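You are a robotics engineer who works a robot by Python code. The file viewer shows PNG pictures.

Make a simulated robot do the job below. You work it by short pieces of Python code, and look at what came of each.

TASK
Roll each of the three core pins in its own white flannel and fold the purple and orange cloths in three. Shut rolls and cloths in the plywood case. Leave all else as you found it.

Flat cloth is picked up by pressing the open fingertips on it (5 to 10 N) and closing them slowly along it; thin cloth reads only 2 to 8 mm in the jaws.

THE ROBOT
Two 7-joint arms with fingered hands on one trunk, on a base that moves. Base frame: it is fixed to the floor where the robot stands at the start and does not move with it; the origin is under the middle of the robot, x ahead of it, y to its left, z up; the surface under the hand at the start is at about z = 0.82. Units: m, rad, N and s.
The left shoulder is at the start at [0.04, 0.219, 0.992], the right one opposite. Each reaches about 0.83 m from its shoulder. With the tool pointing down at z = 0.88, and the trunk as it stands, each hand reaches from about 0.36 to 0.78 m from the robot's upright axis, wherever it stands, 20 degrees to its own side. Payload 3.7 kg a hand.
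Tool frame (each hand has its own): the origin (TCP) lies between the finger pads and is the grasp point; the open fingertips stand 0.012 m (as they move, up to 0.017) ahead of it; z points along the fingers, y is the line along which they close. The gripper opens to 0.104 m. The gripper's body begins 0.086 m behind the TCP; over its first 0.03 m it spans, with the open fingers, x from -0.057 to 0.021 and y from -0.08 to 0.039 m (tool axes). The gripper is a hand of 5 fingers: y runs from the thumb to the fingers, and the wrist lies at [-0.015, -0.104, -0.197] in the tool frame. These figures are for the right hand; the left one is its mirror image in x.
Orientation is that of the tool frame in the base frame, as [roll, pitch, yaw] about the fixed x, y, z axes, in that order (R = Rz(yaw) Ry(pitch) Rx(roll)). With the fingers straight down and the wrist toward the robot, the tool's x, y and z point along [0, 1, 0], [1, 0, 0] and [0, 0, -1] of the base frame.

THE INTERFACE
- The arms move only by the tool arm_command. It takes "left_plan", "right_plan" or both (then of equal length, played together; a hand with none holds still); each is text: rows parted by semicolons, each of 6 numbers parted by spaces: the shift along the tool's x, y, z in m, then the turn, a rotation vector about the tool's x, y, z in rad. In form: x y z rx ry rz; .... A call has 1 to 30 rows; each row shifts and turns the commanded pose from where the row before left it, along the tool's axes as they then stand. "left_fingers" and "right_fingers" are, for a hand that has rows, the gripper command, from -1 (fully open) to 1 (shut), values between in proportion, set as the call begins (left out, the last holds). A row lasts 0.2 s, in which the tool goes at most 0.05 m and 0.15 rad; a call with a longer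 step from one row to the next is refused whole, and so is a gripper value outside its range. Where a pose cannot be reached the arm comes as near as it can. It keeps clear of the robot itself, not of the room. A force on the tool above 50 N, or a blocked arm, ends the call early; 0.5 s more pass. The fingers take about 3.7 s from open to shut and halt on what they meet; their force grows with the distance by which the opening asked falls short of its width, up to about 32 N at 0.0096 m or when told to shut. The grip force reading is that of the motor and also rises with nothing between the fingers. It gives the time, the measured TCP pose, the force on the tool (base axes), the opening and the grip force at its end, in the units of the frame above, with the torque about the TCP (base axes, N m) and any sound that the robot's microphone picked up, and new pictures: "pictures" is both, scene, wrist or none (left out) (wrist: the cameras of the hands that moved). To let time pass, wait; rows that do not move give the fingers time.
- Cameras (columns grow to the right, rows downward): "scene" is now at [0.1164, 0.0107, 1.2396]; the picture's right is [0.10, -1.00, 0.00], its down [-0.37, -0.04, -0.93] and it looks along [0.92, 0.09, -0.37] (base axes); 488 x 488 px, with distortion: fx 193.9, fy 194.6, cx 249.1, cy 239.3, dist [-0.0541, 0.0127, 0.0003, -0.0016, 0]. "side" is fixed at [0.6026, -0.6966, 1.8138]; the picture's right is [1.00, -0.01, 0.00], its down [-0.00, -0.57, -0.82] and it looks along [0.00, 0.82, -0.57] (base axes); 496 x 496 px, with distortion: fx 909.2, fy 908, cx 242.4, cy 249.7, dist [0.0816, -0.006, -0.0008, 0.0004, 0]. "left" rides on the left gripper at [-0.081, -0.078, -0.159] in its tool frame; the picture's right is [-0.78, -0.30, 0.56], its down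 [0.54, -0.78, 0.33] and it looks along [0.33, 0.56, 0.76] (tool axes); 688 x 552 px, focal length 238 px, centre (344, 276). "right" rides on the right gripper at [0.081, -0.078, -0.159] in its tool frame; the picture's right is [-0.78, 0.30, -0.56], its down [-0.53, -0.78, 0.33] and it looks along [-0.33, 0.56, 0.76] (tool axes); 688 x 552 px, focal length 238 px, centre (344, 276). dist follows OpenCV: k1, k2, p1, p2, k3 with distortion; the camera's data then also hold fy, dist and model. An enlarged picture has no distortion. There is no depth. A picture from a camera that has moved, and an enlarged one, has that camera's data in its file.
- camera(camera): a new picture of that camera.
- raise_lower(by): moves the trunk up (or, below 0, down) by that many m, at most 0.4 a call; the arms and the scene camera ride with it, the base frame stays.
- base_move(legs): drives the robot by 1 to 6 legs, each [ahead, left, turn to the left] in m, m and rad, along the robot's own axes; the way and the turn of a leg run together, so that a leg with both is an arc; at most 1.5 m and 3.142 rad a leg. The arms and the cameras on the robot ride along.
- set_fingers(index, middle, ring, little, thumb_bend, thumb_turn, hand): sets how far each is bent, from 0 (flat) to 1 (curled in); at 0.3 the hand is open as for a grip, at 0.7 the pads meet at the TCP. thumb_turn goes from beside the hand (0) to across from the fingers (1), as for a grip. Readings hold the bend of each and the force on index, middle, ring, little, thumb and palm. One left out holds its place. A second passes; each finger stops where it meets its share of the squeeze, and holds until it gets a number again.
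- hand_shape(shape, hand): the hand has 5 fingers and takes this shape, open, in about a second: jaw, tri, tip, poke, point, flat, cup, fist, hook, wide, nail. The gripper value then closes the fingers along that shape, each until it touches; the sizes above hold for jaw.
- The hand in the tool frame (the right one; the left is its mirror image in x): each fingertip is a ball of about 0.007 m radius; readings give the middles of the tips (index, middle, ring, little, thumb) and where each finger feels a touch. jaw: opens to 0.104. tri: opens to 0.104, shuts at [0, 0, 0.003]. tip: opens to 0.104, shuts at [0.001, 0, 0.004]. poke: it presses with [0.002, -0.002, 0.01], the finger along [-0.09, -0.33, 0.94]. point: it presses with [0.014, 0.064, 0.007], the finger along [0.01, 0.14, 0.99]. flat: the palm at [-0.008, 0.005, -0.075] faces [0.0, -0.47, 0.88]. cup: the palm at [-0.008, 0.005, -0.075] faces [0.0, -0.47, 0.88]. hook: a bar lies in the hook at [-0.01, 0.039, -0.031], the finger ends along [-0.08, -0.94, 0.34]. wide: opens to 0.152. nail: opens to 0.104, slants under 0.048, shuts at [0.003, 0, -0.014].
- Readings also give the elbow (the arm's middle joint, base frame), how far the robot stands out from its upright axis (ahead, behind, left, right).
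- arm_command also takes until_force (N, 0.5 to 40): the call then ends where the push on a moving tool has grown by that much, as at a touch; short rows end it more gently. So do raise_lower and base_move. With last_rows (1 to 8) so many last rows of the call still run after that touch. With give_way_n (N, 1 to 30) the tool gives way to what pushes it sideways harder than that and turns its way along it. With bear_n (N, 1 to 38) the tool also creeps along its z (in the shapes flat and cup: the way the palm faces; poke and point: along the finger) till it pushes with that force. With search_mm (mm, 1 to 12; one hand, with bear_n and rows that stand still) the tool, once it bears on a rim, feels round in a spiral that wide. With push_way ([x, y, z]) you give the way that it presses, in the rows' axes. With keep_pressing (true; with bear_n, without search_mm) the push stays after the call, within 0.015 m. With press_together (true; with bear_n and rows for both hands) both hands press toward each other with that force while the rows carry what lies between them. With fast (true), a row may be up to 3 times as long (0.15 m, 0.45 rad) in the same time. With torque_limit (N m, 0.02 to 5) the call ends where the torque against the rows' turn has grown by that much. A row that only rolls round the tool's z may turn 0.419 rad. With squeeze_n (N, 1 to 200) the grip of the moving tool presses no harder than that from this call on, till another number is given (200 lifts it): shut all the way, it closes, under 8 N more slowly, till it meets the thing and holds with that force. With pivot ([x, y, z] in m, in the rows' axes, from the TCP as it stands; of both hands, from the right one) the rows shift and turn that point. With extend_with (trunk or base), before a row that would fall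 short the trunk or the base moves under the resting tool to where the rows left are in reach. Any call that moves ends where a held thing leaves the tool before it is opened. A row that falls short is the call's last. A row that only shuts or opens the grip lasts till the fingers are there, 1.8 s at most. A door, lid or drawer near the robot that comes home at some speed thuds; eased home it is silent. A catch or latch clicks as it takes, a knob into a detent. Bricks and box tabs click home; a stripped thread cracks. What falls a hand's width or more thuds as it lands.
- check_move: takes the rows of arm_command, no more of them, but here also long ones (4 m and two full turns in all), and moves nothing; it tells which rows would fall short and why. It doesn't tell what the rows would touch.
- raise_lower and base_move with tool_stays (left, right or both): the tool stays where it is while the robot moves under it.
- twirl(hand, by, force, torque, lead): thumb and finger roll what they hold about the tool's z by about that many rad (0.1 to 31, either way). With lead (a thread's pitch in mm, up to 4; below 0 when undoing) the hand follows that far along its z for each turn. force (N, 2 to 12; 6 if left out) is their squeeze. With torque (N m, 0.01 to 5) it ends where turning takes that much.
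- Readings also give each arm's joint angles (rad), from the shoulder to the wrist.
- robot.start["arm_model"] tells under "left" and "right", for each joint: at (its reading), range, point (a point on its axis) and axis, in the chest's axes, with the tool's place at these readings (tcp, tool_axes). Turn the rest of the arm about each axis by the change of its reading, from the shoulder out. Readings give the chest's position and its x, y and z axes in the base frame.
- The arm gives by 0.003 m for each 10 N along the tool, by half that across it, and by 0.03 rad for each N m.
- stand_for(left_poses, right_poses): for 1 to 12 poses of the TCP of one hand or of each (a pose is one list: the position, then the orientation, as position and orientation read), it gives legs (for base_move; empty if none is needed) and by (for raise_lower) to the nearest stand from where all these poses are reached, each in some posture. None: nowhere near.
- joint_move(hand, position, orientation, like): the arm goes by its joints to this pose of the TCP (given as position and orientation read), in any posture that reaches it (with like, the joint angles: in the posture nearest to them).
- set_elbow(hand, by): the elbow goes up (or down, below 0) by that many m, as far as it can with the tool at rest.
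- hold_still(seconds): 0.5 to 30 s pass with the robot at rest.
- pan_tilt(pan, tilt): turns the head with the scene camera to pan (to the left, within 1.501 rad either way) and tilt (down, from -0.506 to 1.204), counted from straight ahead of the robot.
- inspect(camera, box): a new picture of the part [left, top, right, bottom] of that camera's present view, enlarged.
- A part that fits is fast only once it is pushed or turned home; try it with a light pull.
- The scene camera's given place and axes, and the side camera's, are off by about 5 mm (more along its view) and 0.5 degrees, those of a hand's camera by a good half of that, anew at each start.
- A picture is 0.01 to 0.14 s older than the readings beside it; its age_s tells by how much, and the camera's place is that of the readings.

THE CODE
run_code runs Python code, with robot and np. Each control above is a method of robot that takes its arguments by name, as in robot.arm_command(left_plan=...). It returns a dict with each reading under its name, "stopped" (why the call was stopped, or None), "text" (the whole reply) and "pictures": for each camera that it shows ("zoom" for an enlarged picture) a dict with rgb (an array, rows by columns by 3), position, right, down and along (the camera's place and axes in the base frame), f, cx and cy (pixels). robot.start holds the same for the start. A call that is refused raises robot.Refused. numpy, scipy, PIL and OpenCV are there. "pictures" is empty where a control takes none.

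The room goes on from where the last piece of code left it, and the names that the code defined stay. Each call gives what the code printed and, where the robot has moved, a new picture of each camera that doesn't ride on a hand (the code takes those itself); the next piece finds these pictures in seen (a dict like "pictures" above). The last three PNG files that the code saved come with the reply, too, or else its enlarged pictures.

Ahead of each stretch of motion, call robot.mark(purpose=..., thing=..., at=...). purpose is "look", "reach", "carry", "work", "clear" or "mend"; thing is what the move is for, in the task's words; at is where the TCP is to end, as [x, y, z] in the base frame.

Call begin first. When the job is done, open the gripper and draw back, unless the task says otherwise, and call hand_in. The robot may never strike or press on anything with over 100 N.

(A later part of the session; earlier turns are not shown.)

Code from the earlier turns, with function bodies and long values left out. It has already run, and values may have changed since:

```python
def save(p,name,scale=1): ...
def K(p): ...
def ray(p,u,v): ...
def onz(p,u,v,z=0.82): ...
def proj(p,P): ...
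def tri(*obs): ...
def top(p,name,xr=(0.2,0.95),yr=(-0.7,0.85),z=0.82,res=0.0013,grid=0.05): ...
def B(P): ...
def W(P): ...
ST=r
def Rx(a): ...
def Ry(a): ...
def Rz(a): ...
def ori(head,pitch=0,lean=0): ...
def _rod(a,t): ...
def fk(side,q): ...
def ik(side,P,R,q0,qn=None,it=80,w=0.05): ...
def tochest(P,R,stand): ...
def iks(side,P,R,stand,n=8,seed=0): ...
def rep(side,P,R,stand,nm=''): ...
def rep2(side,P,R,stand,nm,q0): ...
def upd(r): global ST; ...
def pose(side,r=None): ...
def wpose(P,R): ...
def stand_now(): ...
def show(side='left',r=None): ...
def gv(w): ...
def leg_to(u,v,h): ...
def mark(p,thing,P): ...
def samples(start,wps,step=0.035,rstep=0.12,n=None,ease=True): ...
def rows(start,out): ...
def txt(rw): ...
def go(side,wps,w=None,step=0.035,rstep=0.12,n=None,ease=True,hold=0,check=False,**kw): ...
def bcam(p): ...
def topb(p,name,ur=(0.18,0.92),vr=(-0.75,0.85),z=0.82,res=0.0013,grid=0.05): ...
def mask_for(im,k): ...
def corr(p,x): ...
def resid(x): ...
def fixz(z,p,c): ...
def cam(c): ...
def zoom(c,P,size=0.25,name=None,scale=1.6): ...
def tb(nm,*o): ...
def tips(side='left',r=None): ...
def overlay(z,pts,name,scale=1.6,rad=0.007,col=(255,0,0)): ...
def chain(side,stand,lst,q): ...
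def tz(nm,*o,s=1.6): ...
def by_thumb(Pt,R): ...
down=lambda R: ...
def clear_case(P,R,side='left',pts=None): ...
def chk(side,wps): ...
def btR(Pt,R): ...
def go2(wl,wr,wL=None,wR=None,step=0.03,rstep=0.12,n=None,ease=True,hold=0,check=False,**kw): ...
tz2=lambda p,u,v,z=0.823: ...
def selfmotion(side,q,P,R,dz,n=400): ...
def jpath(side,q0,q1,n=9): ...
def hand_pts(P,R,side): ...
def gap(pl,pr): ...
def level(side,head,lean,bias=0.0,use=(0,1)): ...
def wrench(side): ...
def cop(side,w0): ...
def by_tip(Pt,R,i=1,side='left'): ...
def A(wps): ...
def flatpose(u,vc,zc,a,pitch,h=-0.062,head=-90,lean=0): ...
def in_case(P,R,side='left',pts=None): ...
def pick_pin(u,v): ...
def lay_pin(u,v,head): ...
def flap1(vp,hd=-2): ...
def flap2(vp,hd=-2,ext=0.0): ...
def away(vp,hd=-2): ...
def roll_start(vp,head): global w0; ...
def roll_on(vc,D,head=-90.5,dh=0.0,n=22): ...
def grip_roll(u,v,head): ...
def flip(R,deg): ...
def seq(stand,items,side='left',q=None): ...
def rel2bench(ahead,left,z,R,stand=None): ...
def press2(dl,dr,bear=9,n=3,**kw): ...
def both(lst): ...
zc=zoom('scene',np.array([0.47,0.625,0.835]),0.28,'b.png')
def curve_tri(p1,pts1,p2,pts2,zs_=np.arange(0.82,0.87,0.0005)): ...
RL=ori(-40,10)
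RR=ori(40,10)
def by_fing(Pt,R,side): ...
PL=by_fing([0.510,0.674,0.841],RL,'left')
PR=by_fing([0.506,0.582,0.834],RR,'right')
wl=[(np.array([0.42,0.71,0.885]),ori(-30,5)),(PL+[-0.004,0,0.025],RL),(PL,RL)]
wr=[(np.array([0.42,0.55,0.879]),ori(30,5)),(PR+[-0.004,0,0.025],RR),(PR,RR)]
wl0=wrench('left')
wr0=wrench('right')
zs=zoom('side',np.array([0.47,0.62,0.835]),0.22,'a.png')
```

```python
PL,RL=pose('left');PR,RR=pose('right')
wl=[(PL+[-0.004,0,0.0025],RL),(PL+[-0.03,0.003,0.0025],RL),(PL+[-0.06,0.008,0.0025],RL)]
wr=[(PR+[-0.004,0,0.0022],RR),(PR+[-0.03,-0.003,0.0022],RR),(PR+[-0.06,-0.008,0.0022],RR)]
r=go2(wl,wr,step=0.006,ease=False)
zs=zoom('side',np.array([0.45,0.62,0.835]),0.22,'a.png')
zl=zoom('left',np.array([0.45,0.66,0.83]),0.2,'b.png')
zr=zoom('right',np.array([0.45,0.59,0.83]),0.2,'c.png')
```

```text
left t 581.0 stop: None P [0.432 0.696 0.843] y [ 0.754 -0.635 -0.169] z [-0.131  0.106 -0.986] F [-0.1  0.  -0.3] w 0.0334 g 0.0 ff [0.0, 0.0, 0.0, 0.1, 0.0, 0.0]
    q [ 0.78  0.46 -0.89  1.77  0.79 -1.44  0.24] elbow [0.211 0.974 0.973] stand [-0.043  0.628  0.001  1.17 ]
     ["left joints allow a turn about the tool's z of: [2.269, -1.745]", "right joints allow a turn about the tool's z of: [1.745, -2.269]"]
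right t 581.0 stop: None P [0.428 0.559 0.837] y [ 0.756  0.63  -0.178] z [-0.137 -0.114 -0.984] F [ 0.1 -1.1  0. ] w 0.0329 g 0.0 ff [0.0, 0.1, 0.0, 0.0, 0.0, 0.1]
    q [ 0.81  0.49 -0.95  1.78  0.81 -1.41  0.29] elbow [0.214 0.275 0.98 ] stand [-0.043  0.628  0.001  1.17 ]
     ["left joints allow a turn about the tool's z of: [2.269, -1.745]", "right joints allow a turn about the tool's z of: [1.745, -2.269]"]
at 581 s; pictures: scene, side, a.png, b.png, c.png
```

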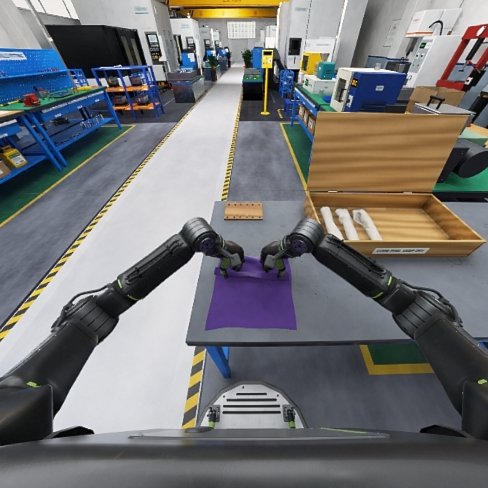

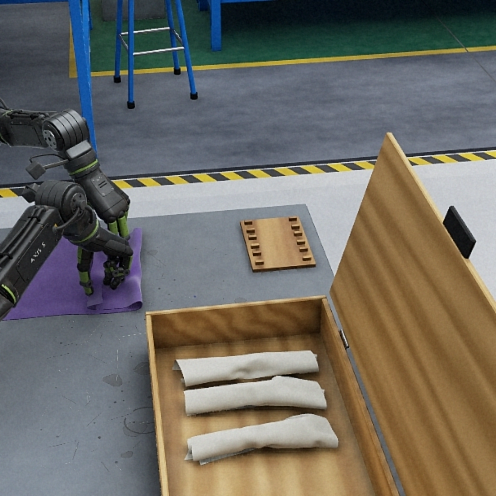

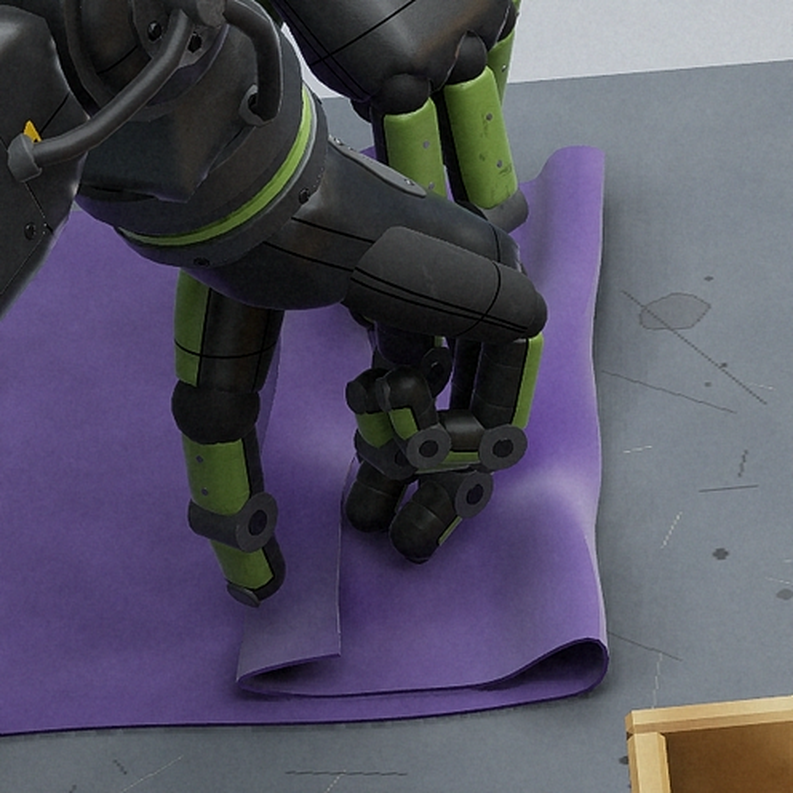

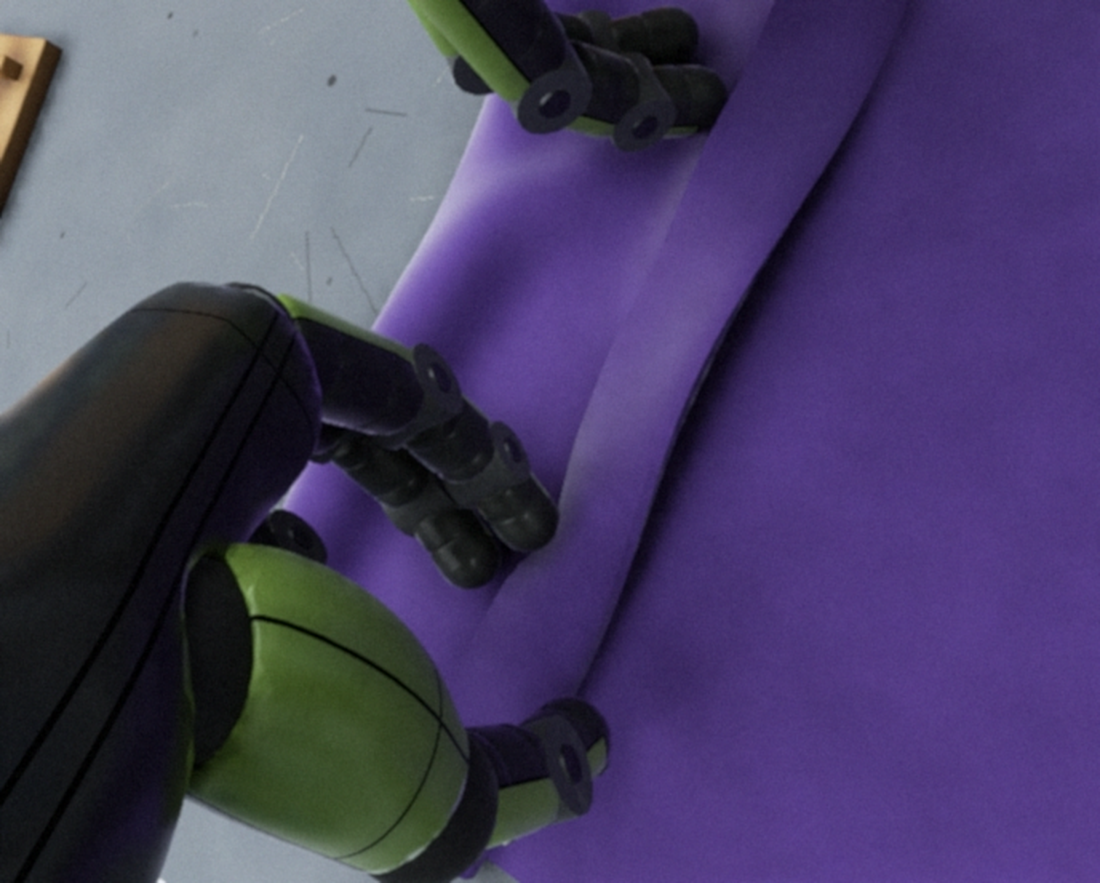

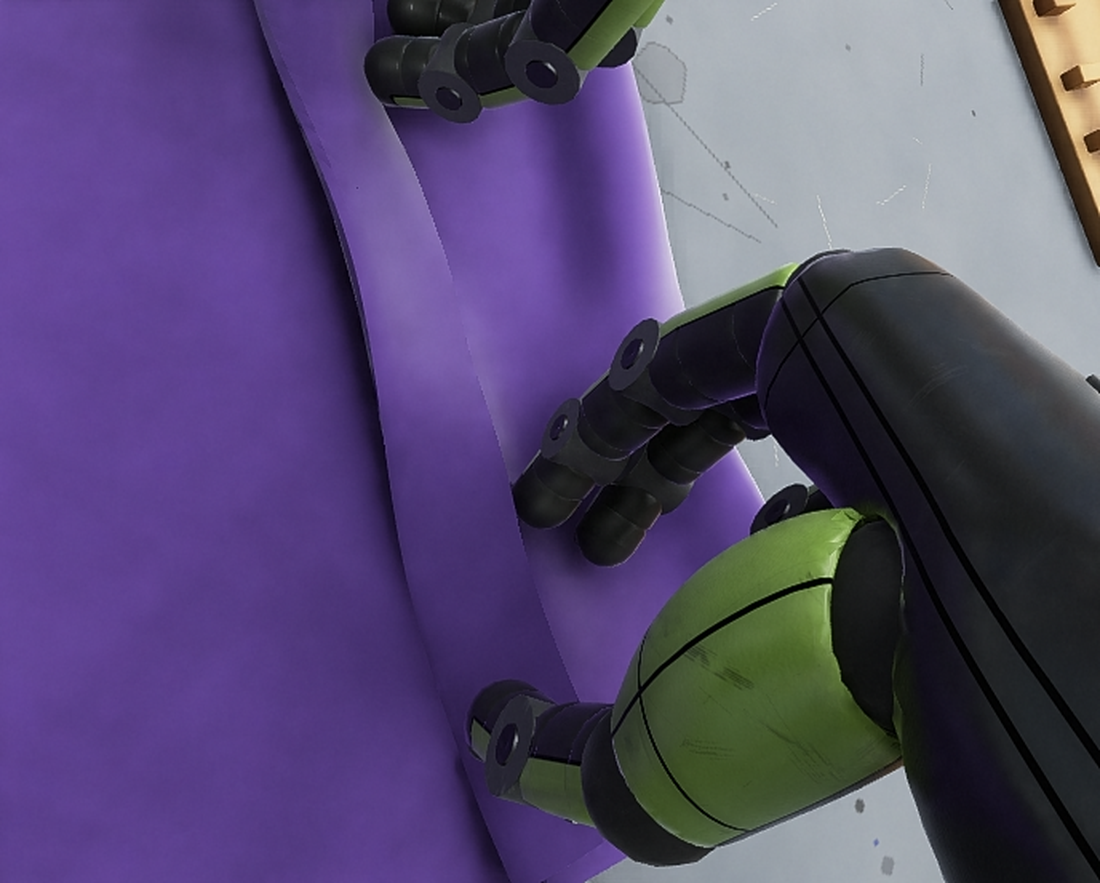

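```python
zc=zoom('scene',np.array([0.40,0.63,0.824]),0.42)
topb(zc,'a.png',(0.20,0.60),(0.45,0.82),0.823,0.0005,0.02)
zs=zoom('side',np.array([0.43,0.55,0.83]),0.11,'b.png')
zl=zoom('right',np.array([0.44,0.68,0.83]),0.14,'c.png')
print(tips('left').round(4),tips('right').round(4))
```

```text
[[0.444 0.675 0.835]
 [0.455 0.689 0.835]
 [0.45  0.714 0.899]
 [0.457 0.722 0.905]
 [0.413 0.712 0.844]] [[0.44  0.581 0.83 ]
 [0.451 0.566 0.828]
 [0.447 0.543 0.894]
 [0.454 0.534 0.899]
 [0.41  0.544 0.839]]
at 581 s; pictures: a.png, b.png, c.png
```

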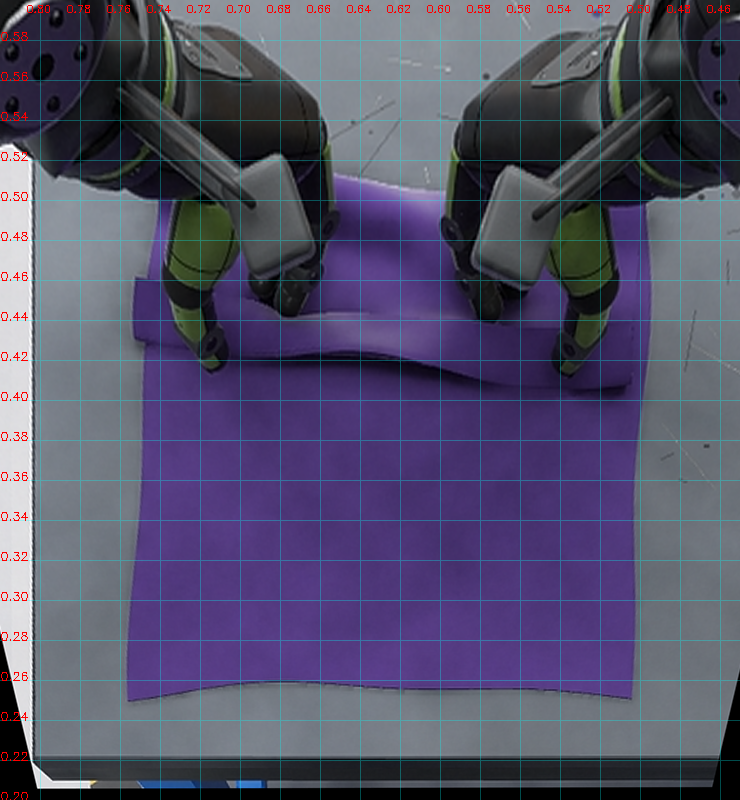

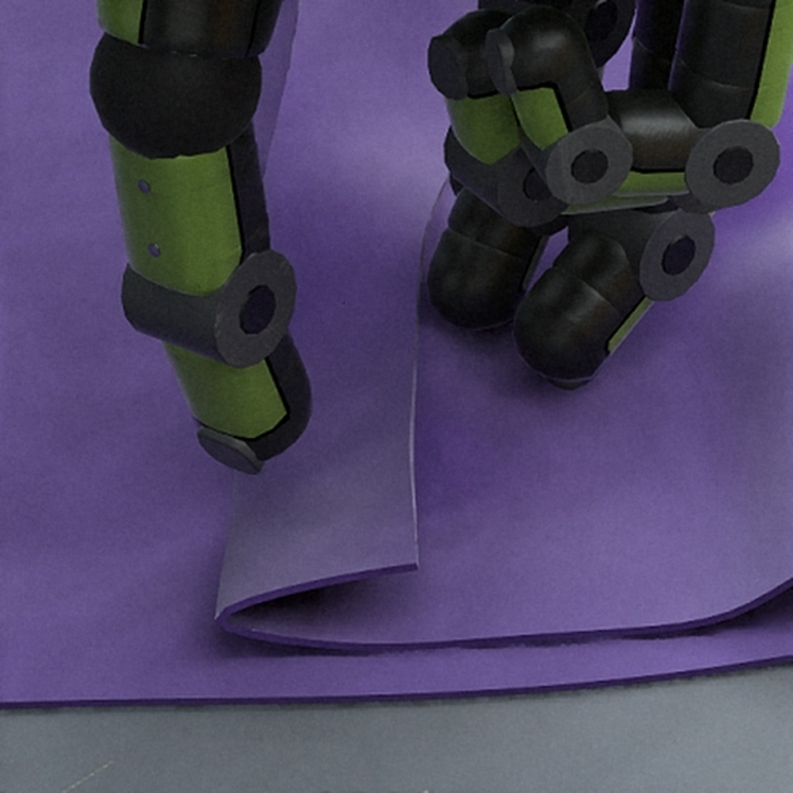

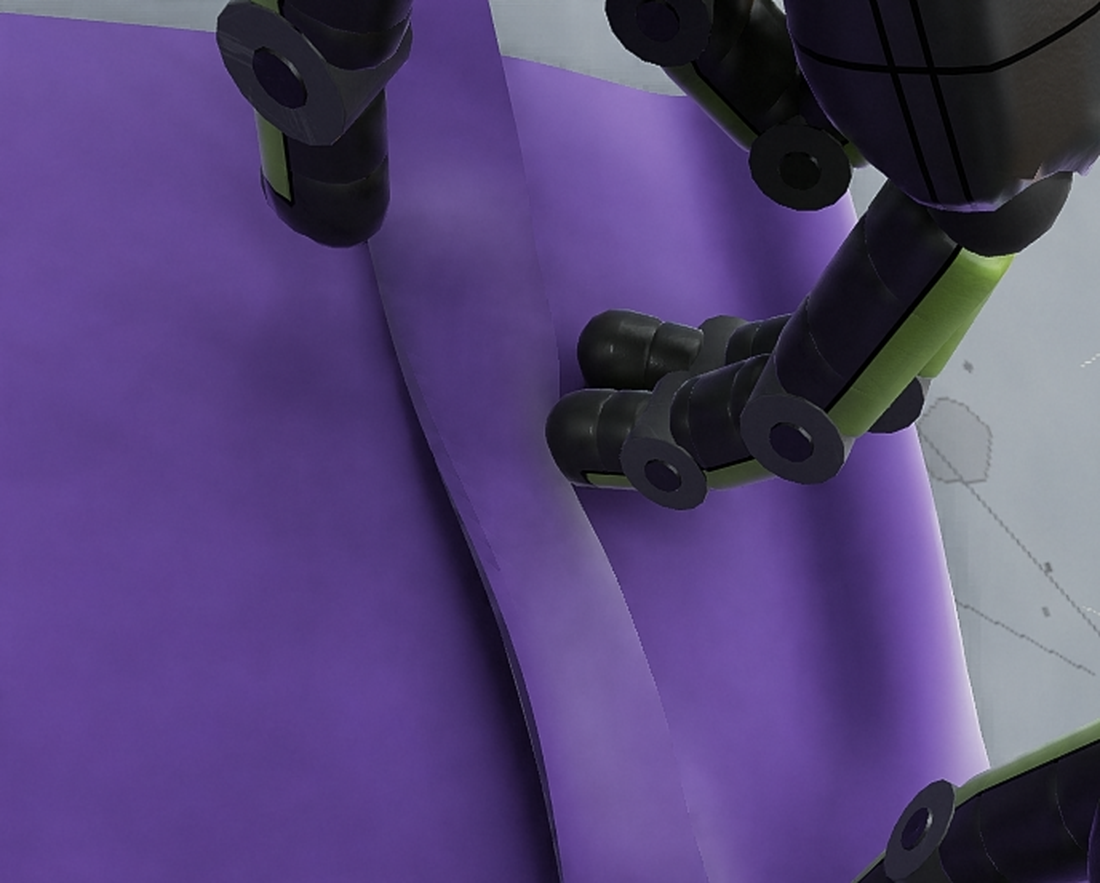

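```python
PL,RL=pose('left');PR,RR=pose('right')
d=[(-0.003,0.005),(-0.008,0.011),(-0.016,0.015)]
wl=[(PL+[a,0.001*i,b],RL) for i,(a,b) in enumerate(d)];wr=[(PR+[a,-0.001*i,b],RR) for i,(a,b) in enumerate(d)]
r=go2(wl,wr,step=0.004,ease=False)
zc=zoom('scene',np.array([0.40,0.63,0.824]),0.42)
topb(zc,'a.png',(0.20,0.60),(0.45,0.82),0.823,0.0005,0.02)
zs=zoom('side',np.array([0.43,0.58,0.83]),0.16,'b.png')
zl=zoom('right',np.array([0.43,0.64,0.83]),0.22,'c.png')
```

```text
left t 582.8 stop: None P [0.416 0.698 0.858] y [ 0.754 -0.635 -0.17 ] z [-0.132  0.107 -0.985] F [-0.3  0.  -0.5] w 0.0334 g 0.0 ff [0.0, 0.1, 0.0, 0.0, 0.0, 0.0]
    q [ 0.78  0.48 -0.88  1.86  0.8  -1.49  0.29] elbow [0.209 0.98  0.975] stand [-0.043  0.628  0.001  1.17 ]
     ["left joints allow a turn about the tool's z of: [2.967, -1.047]", "right joints allow a turn about the tool's z of: [1.047, -3.142]"]
right t 582.8 stop: None P [0.412 0.557 0.853] y [ 0.756  0.63  -0.178] z [-0.137 -0.114 -0.984] F [ 0.  -1.2  0. ] w 0.0329 g 0.0 ff [0.0, 0.0, 0.1, 0.1, 0.0, 0.1]
    q [ 0.81  0.51 -0.94  1.87  0.82 -1.46  0.33] elbow [0.212 0.268 0.983] stand [-0.043  0.628  0.001  1.17 ]
     ["left joints allow a turn about the tool's z of: [2.967, -1.047]", "right joints allow a turn about the tool's z of: [1.047, -3.142]"]
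at 583 s; pictures: scene, side, a.png, b.png, c.png
```

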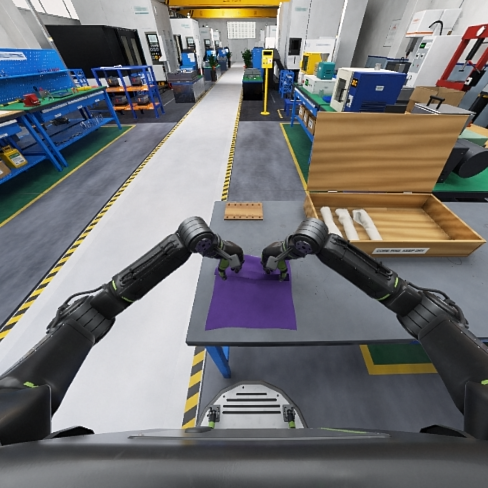

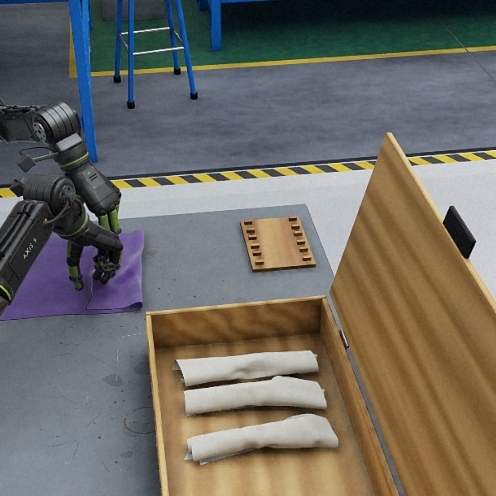

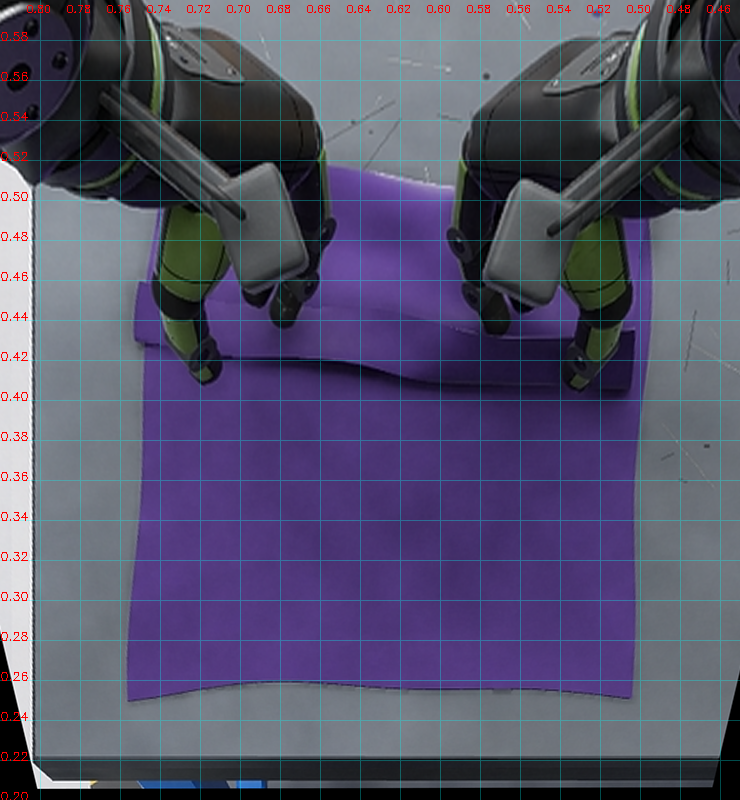

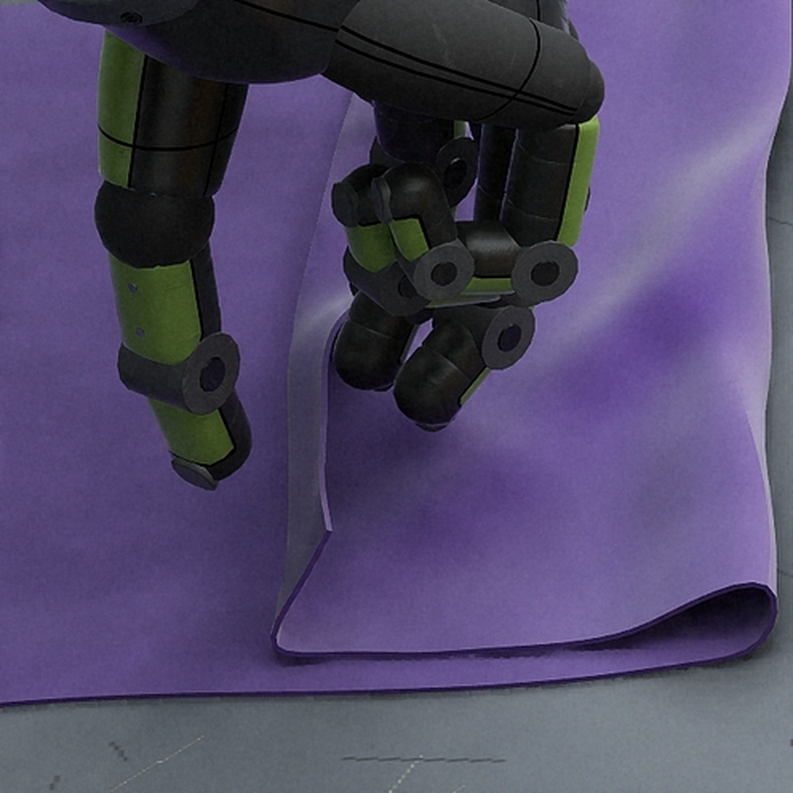

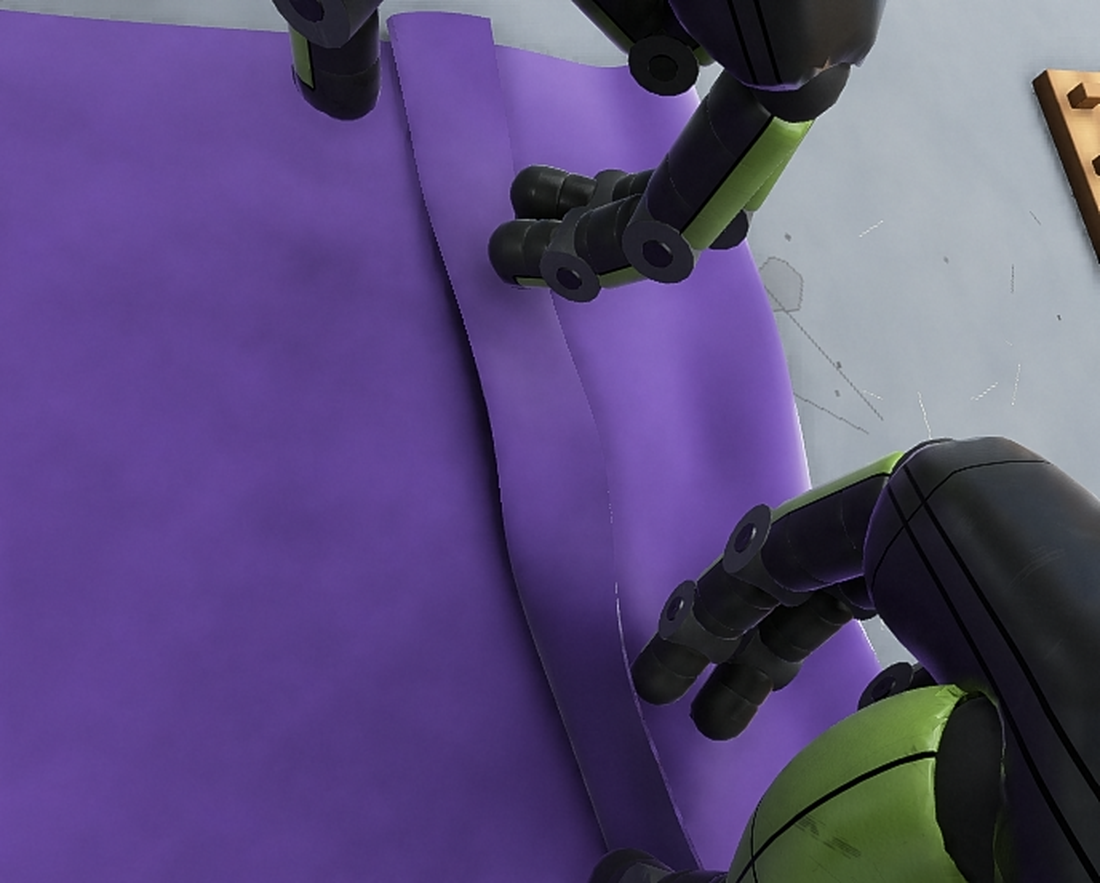

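```python
PL,RL=pose('left');PR,RR=pose('right')
wl=[(PL+[-0.03,0.015,0.02],ori(-32,6)),(np.array([0.335,0.735,0.875]),ori(-22,0))]
wr=[(PR+[-0.014,0.002,-0.003],RR),(PR+[-0.03,0.012,-0.007],RR)]
r=go2(wl,wr,n=8,ease=False)
zc=zoom('scene',np.array([0.40,0.63,0.824]),0.42)
topb(zc,'a.png',(0.20,0.60),(0.45,0.82),0.823,0.0005,0.02)
zs=zoom('side',np.array([0.43,0.60,0.83]),0.2,'b.png')
zl=zoom('right',np.array([0.42,0.65,0.83]),0.24,'c.png')
print(tips('right').round(4))
```

```text
left t 584.9 stop: None P [0.334 0.735 0.876] y [ 0.928 -0.373 -0.006] z [-0.004  0.004 -1.   ] F [-0.3  0.3 -0.2] w 0.0334 g 0.1 ff [0.1, 0.1, 0.1, 0.1, 0.1, 0.0]
    q [ 0.52  0.67 -0.82  2.36  0.5  -1.57  0.73] elbow [0.137 1.034 0.955] stand [-0.043  0.628  0.001  1.17 ]
     ["left joints allow a turn about the tool's z of: [4.014, -0.524]", "right joints allow a turn about the tool's z of: [2.443, -3.316]"]
right t 584.9 stop: None P [0.382 0.569 0.845] y [ 0.756  0.63  -0.178] z [-0.137 -0.114 -0.984] F [ 0.2 -1.2  0. ] w 0.0329 g 0.0 ff [0.1, 0.0, 0.0, 0.0, 0.0, 0.0]
    q [ 0.76  0.51 -0.97  1.96  0.76 -1.48  0.41] elbow [0.203 0.269 0.972] stand [-0.043  0.628  0.001  1.17 ]
     ["left joints allow a turn about the tool's z of: [4.014, -0.524]", "right joints allow a turn about the tool's z of: [2.443, -3.316]"]
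[[0.393 0.591 0.838]
 [0.404 0.576 0.836]
 [0.4   0.552 0.902]
 [0.407 0.544 0.907]
 [0.363 0.554 0.847]]
at 585 s; pictures: scene, side, a.png, b.png, c.png
```

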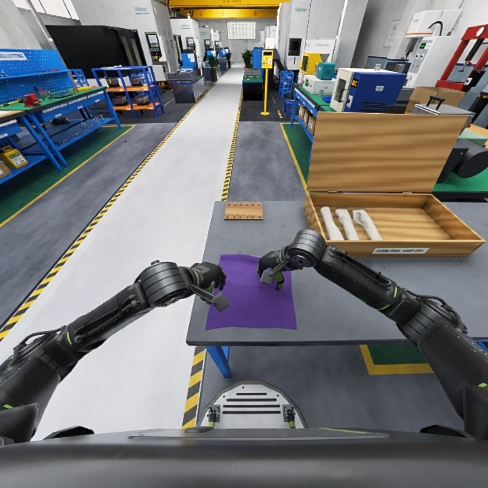

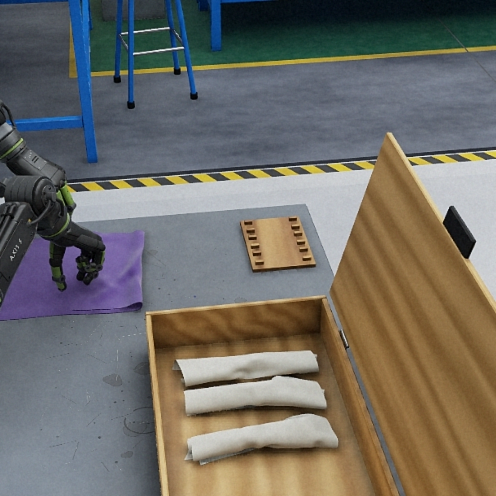

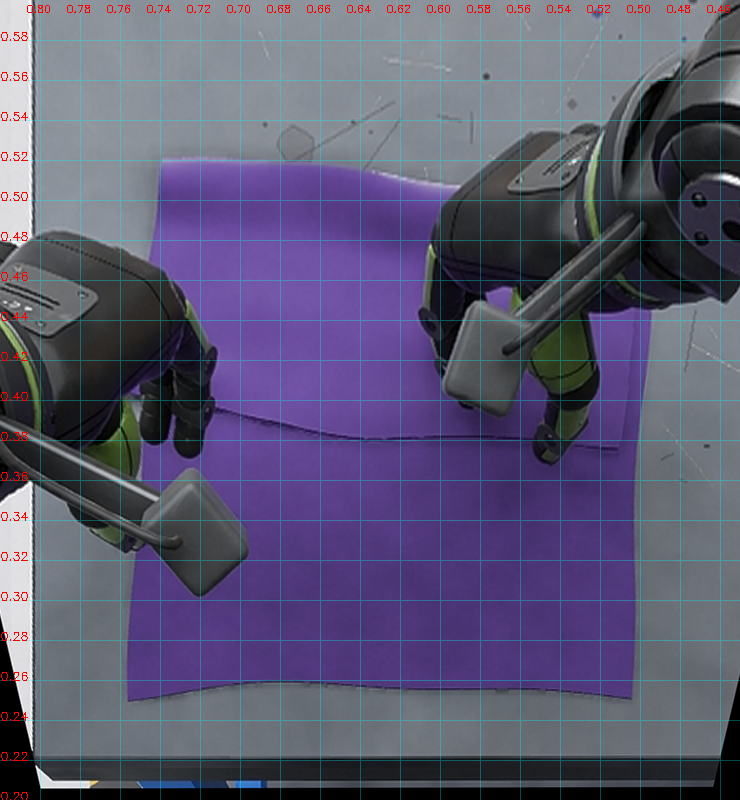

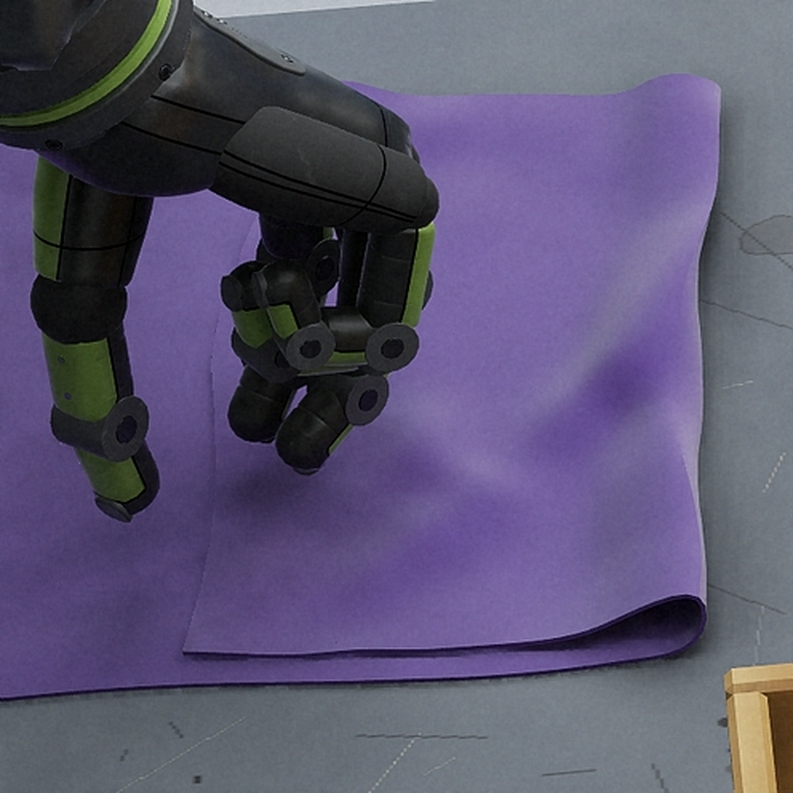

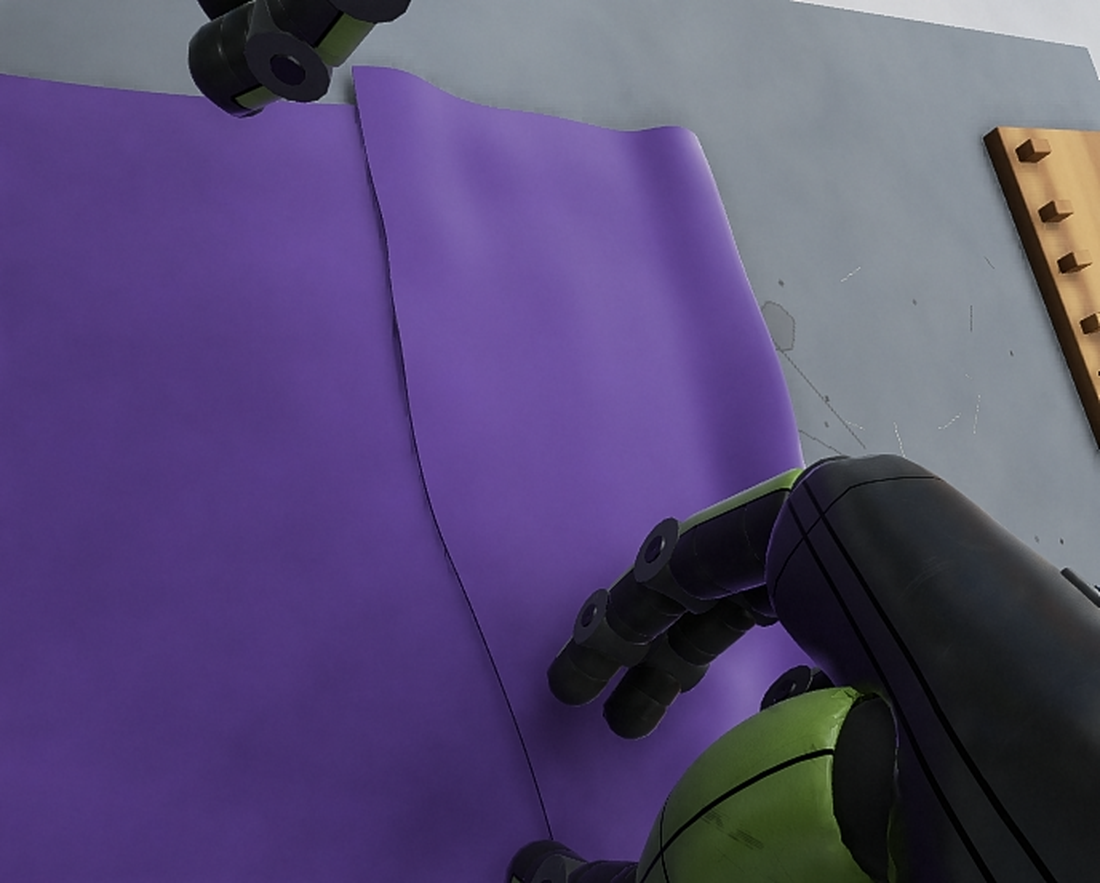

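```python
RL=ori(-30,-0.5);RR=ori(30,0.2)
def by_thumb(Pt,R,w): return np.array(Pt)-R@np.array([0,-(w/2+0.008),0.0035])
PL=by_thumb([0.262,0.738,0.843],RL,0.022);PR=by_thumb([0.258,0.523,0.837],RR,0.022)
print(PL,PR)
wl=[(PL+[0.008,0,0.012],RL),(PL,RL)];wr=[(np.array([0.33,0.545,0.862]),ori(35,4)),(PR+[0.008,0,0.012],RR),(PR,RR)]
t=go2(wl,wr,check=True);print(t[:600])
print(go2([(PL-[0,0,0.012],RL)],[(PR-[0,0,0.012],RR)],check=True)[:600])
```

```text
[0.278 0.729 0.847] [0.274 0.533 0.84 ]
every row is in reach
left fingertips at the last pose, as now bent (base frame): [[0.189, 0.745, 0.843], [0.196, 0.761, 0.843], [0.173, 0.787, 0.902], [0.176, 0.798, 0.908], [0.149, 0.77, 0.843]]
right fingertips at the last pose, as now bent (base frame): [[0.207, 0.588, 0.836], [0.218, 0.574, 0.836], [0.205, 0.542, 0.896], [0.211, 0.533, 0.902], [0.176, 0.551, 0.837]]
every row is in reach
left fingertips at the last pose, as now bent (base frame): [[0.189, 0.745, 0.831], [0.196, 0.761, 0.831], [0.173, 0.787, 0.89], [0.176, 0.798, 0.896], [0.149, 0.77, 0.831]]
right fingertips at the last pose, as now bent (base frame): [[0.207, 0.588, 0.824], [0.218, 0.574, 0.824], [0.205, 0.542, 0.884], [0.211, 0.533, 0.89], [0.176, 0.551, 0.825]]
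at 585 s; pictures: scene, side
```

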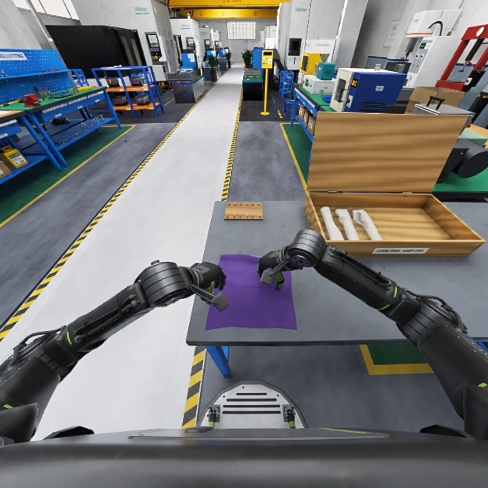

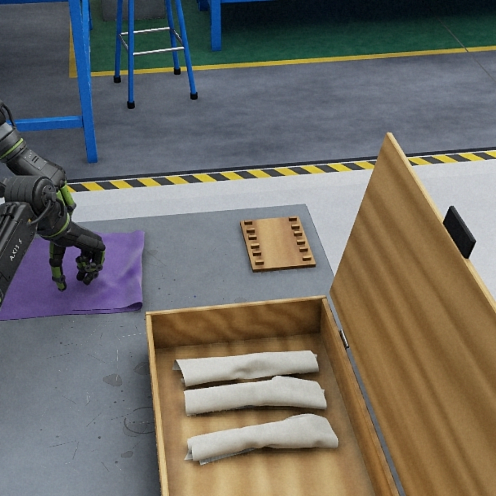

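```python
mark('reach','purple cloth near corners',PL)
r=go2(wl,wr,wL=0.022,wR=0.022,step=0.02)
print(tips('left').round(4),tips('right').round(4))
zl=zoom('left',PL-[0,0,0.02],0.14,'a.png');zr=zoom('right',PR-[0,0,0.015],0.14,'b.png')
zc=zoom('scene',np.array([0.30,0.63,0.824]),0.36,'c.png')
```

```text
left t 587.0 stop: None P [0.279 0.728 0.847] y [ 0.865 -0.502  0.013] z [ 0.011 -0.006 -1.   ] F [-0.5  0.3  0.1] w 0.0226 g 0.1 ff [0.0, 0.0, 0.1, 0.1, 0.0, 0.1]
    q [ 0.37  0.76 -0.89  2.47  0.4  -1.43  0.69] elbow [0.095 1.055 0.951] stand [-0.043  0.628  0.001  1.17 ]
     ["left joints allow a turn about the tool's z of: [4.363, -0.698]", "right joints allow a turn about the tool's z of: [0.698, -4.363]"]
right t 587.0 stop: None P [0.274 0.532 0.84 ] y [ 0.863  0.506 -0.004] z [-0.007  0.004 -1.   ] F [-0.1 -0.2  0. ] w 0.0226 g 0.0 ff [0.0, 0.0, 0.1, 0.0, 0.0, 0.1]
    q [ 0.4   0.78 -0.95  2.46  0.39 -1.42  0.73] elbow [0.102 0.198 0.956] stand [-0.043  0.628  0.001  1.17 ]
     ["left joints allow a turn about the tool's z of: [4.363, -0.698]", "right joints allow a turn about the tool's z of: [0.698, -4.363]"]
[[0.29  0.711 0.844]
 [0.299 0.727 0.844]
 [0.285 0.754 0.902]
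 [0.289 0.763 0.909]
 [0.262 0.738 0.843]] [[0.286 0.549 0.836]
 [0.294 0.534 0.835]
 [0.281 0.507 0.896]
 [0.285 0.496 0.901]
 [0.258 0.522 0.837]]
at 587 s; pictures: scene, side, a.png, b.png, c.png
```

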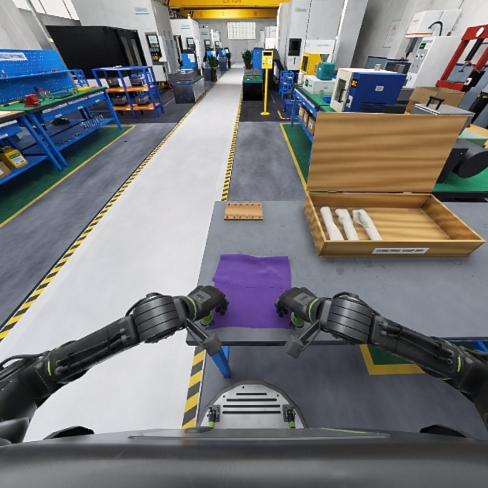

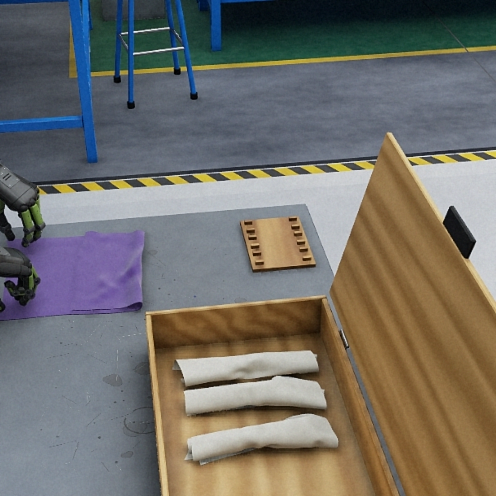

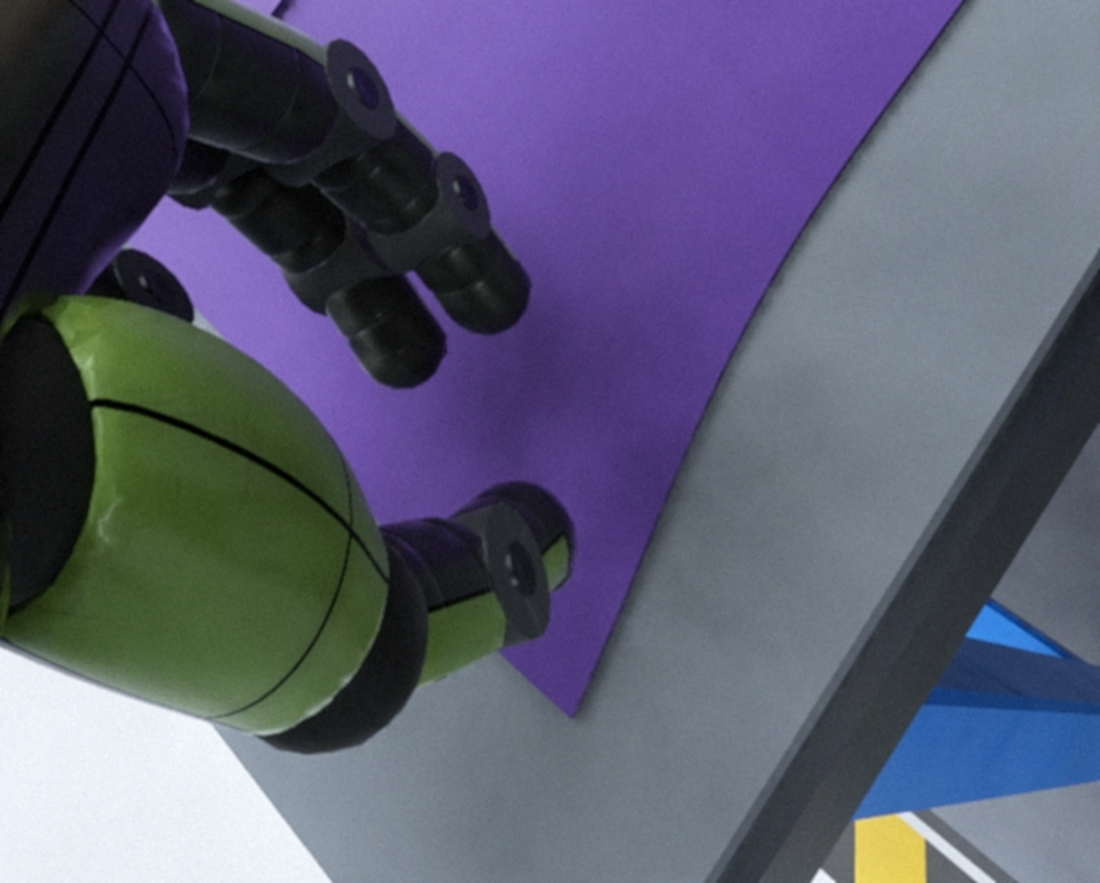

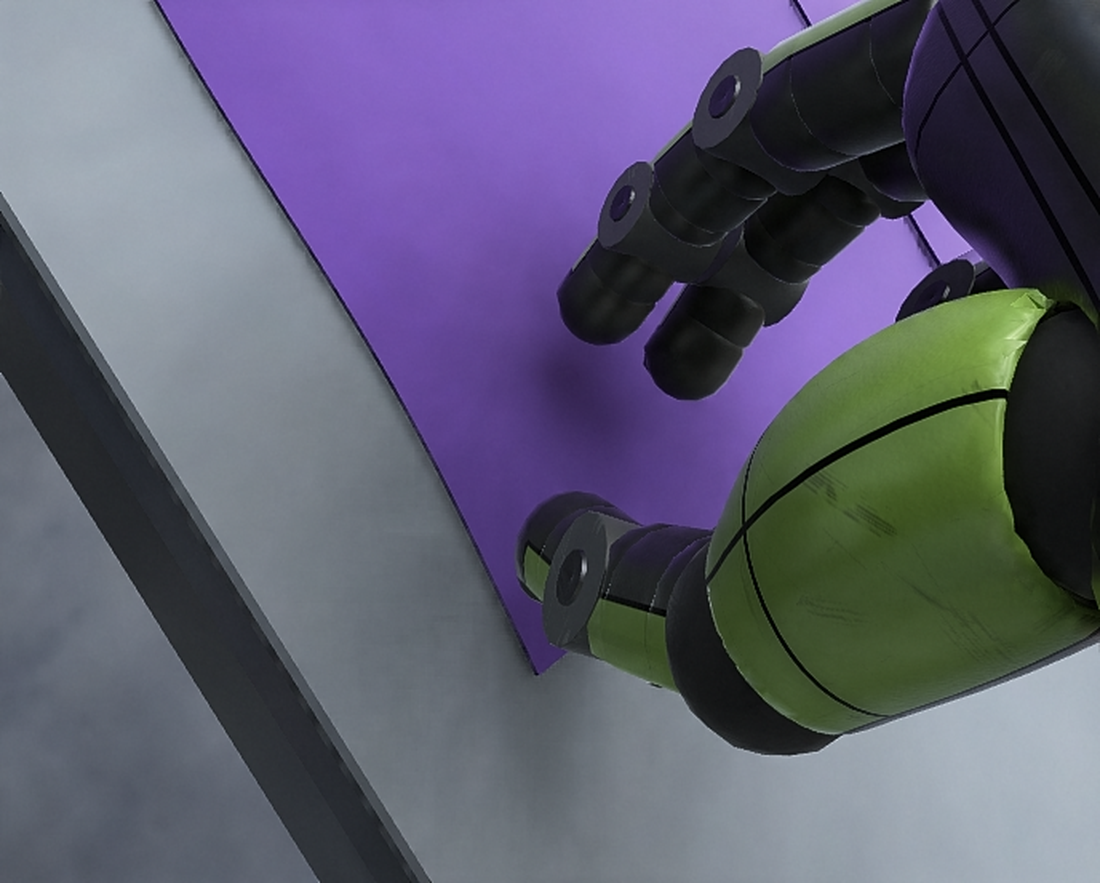

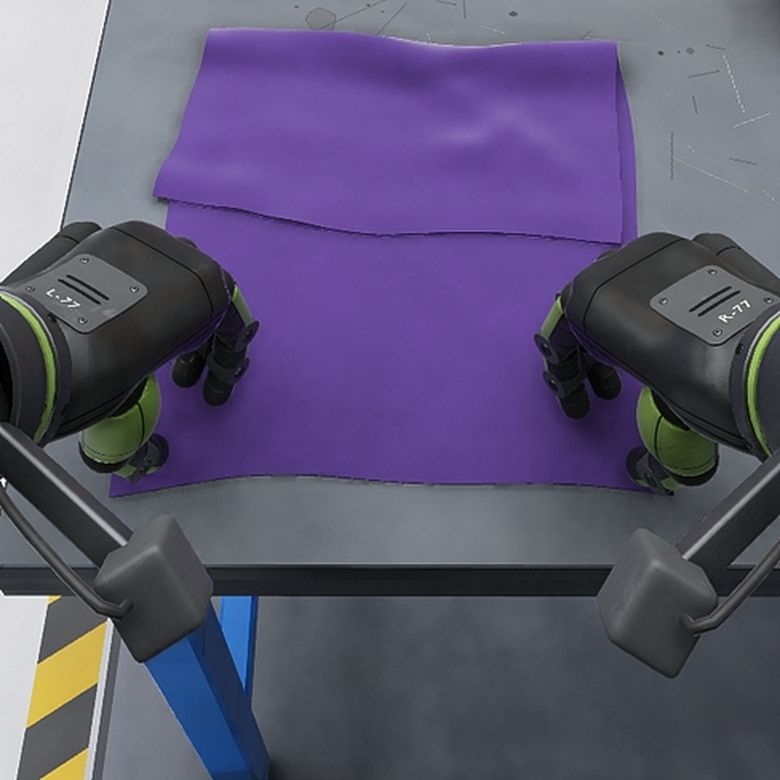

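```python
for z in (0.828,0.824):
    print('L',z,[B(onz(zl,x/1.6,y/1.6,z)).round(4)[:2].tolist() for x,y in [(572,716),(640,560),(700,420),(500,655)]])
for z in (0.821,0.818):
    print('R',z,[B(onz(zr,x/1.6,y/1.6,z)).round(4)[:2].tolist() for x,y in [(537,675),(475,545),(400,400),(565,655)]])
print(proj(zl,W(tips('left')[4]))[0]*1.6,proj(zr,W(tips('right')[4]))[0]*1.6,proj(zl,W(tips('left')[0]))[0]*1.6,proj(zr,W(tips('right')[0]))[0]*1.6)
topb(zc,'c.png',(0.20,0.60),(0.45,0.82),0.824,0.0005,0.02)
```

```text
L 0.828 [[0.251, 0.7577], [0.2549, 0.7339], [0.2587, 0.7121], [0.2657, 0.7587]]
L 0.824 [[0.2527, 0.759], [0.2567, 0.7347], [0.2606, 0.7124], [0.2677, 0.7601]]
R 0.821 [[0.2536, 0.5055], [0.2563, 0.5269], [0.2585, 0.5517], [0.2593, 0.5049]]
R 0.818 [[0.255, 0.5046], [0.2577, 0.5264], [0.2599, 0.5515], [0.2607, 0.5039]]
[539.699 537.444] [552.021 551.724] [505.964 286.624] [580.609 304.892]
at 587 s; pictures: c.png
```

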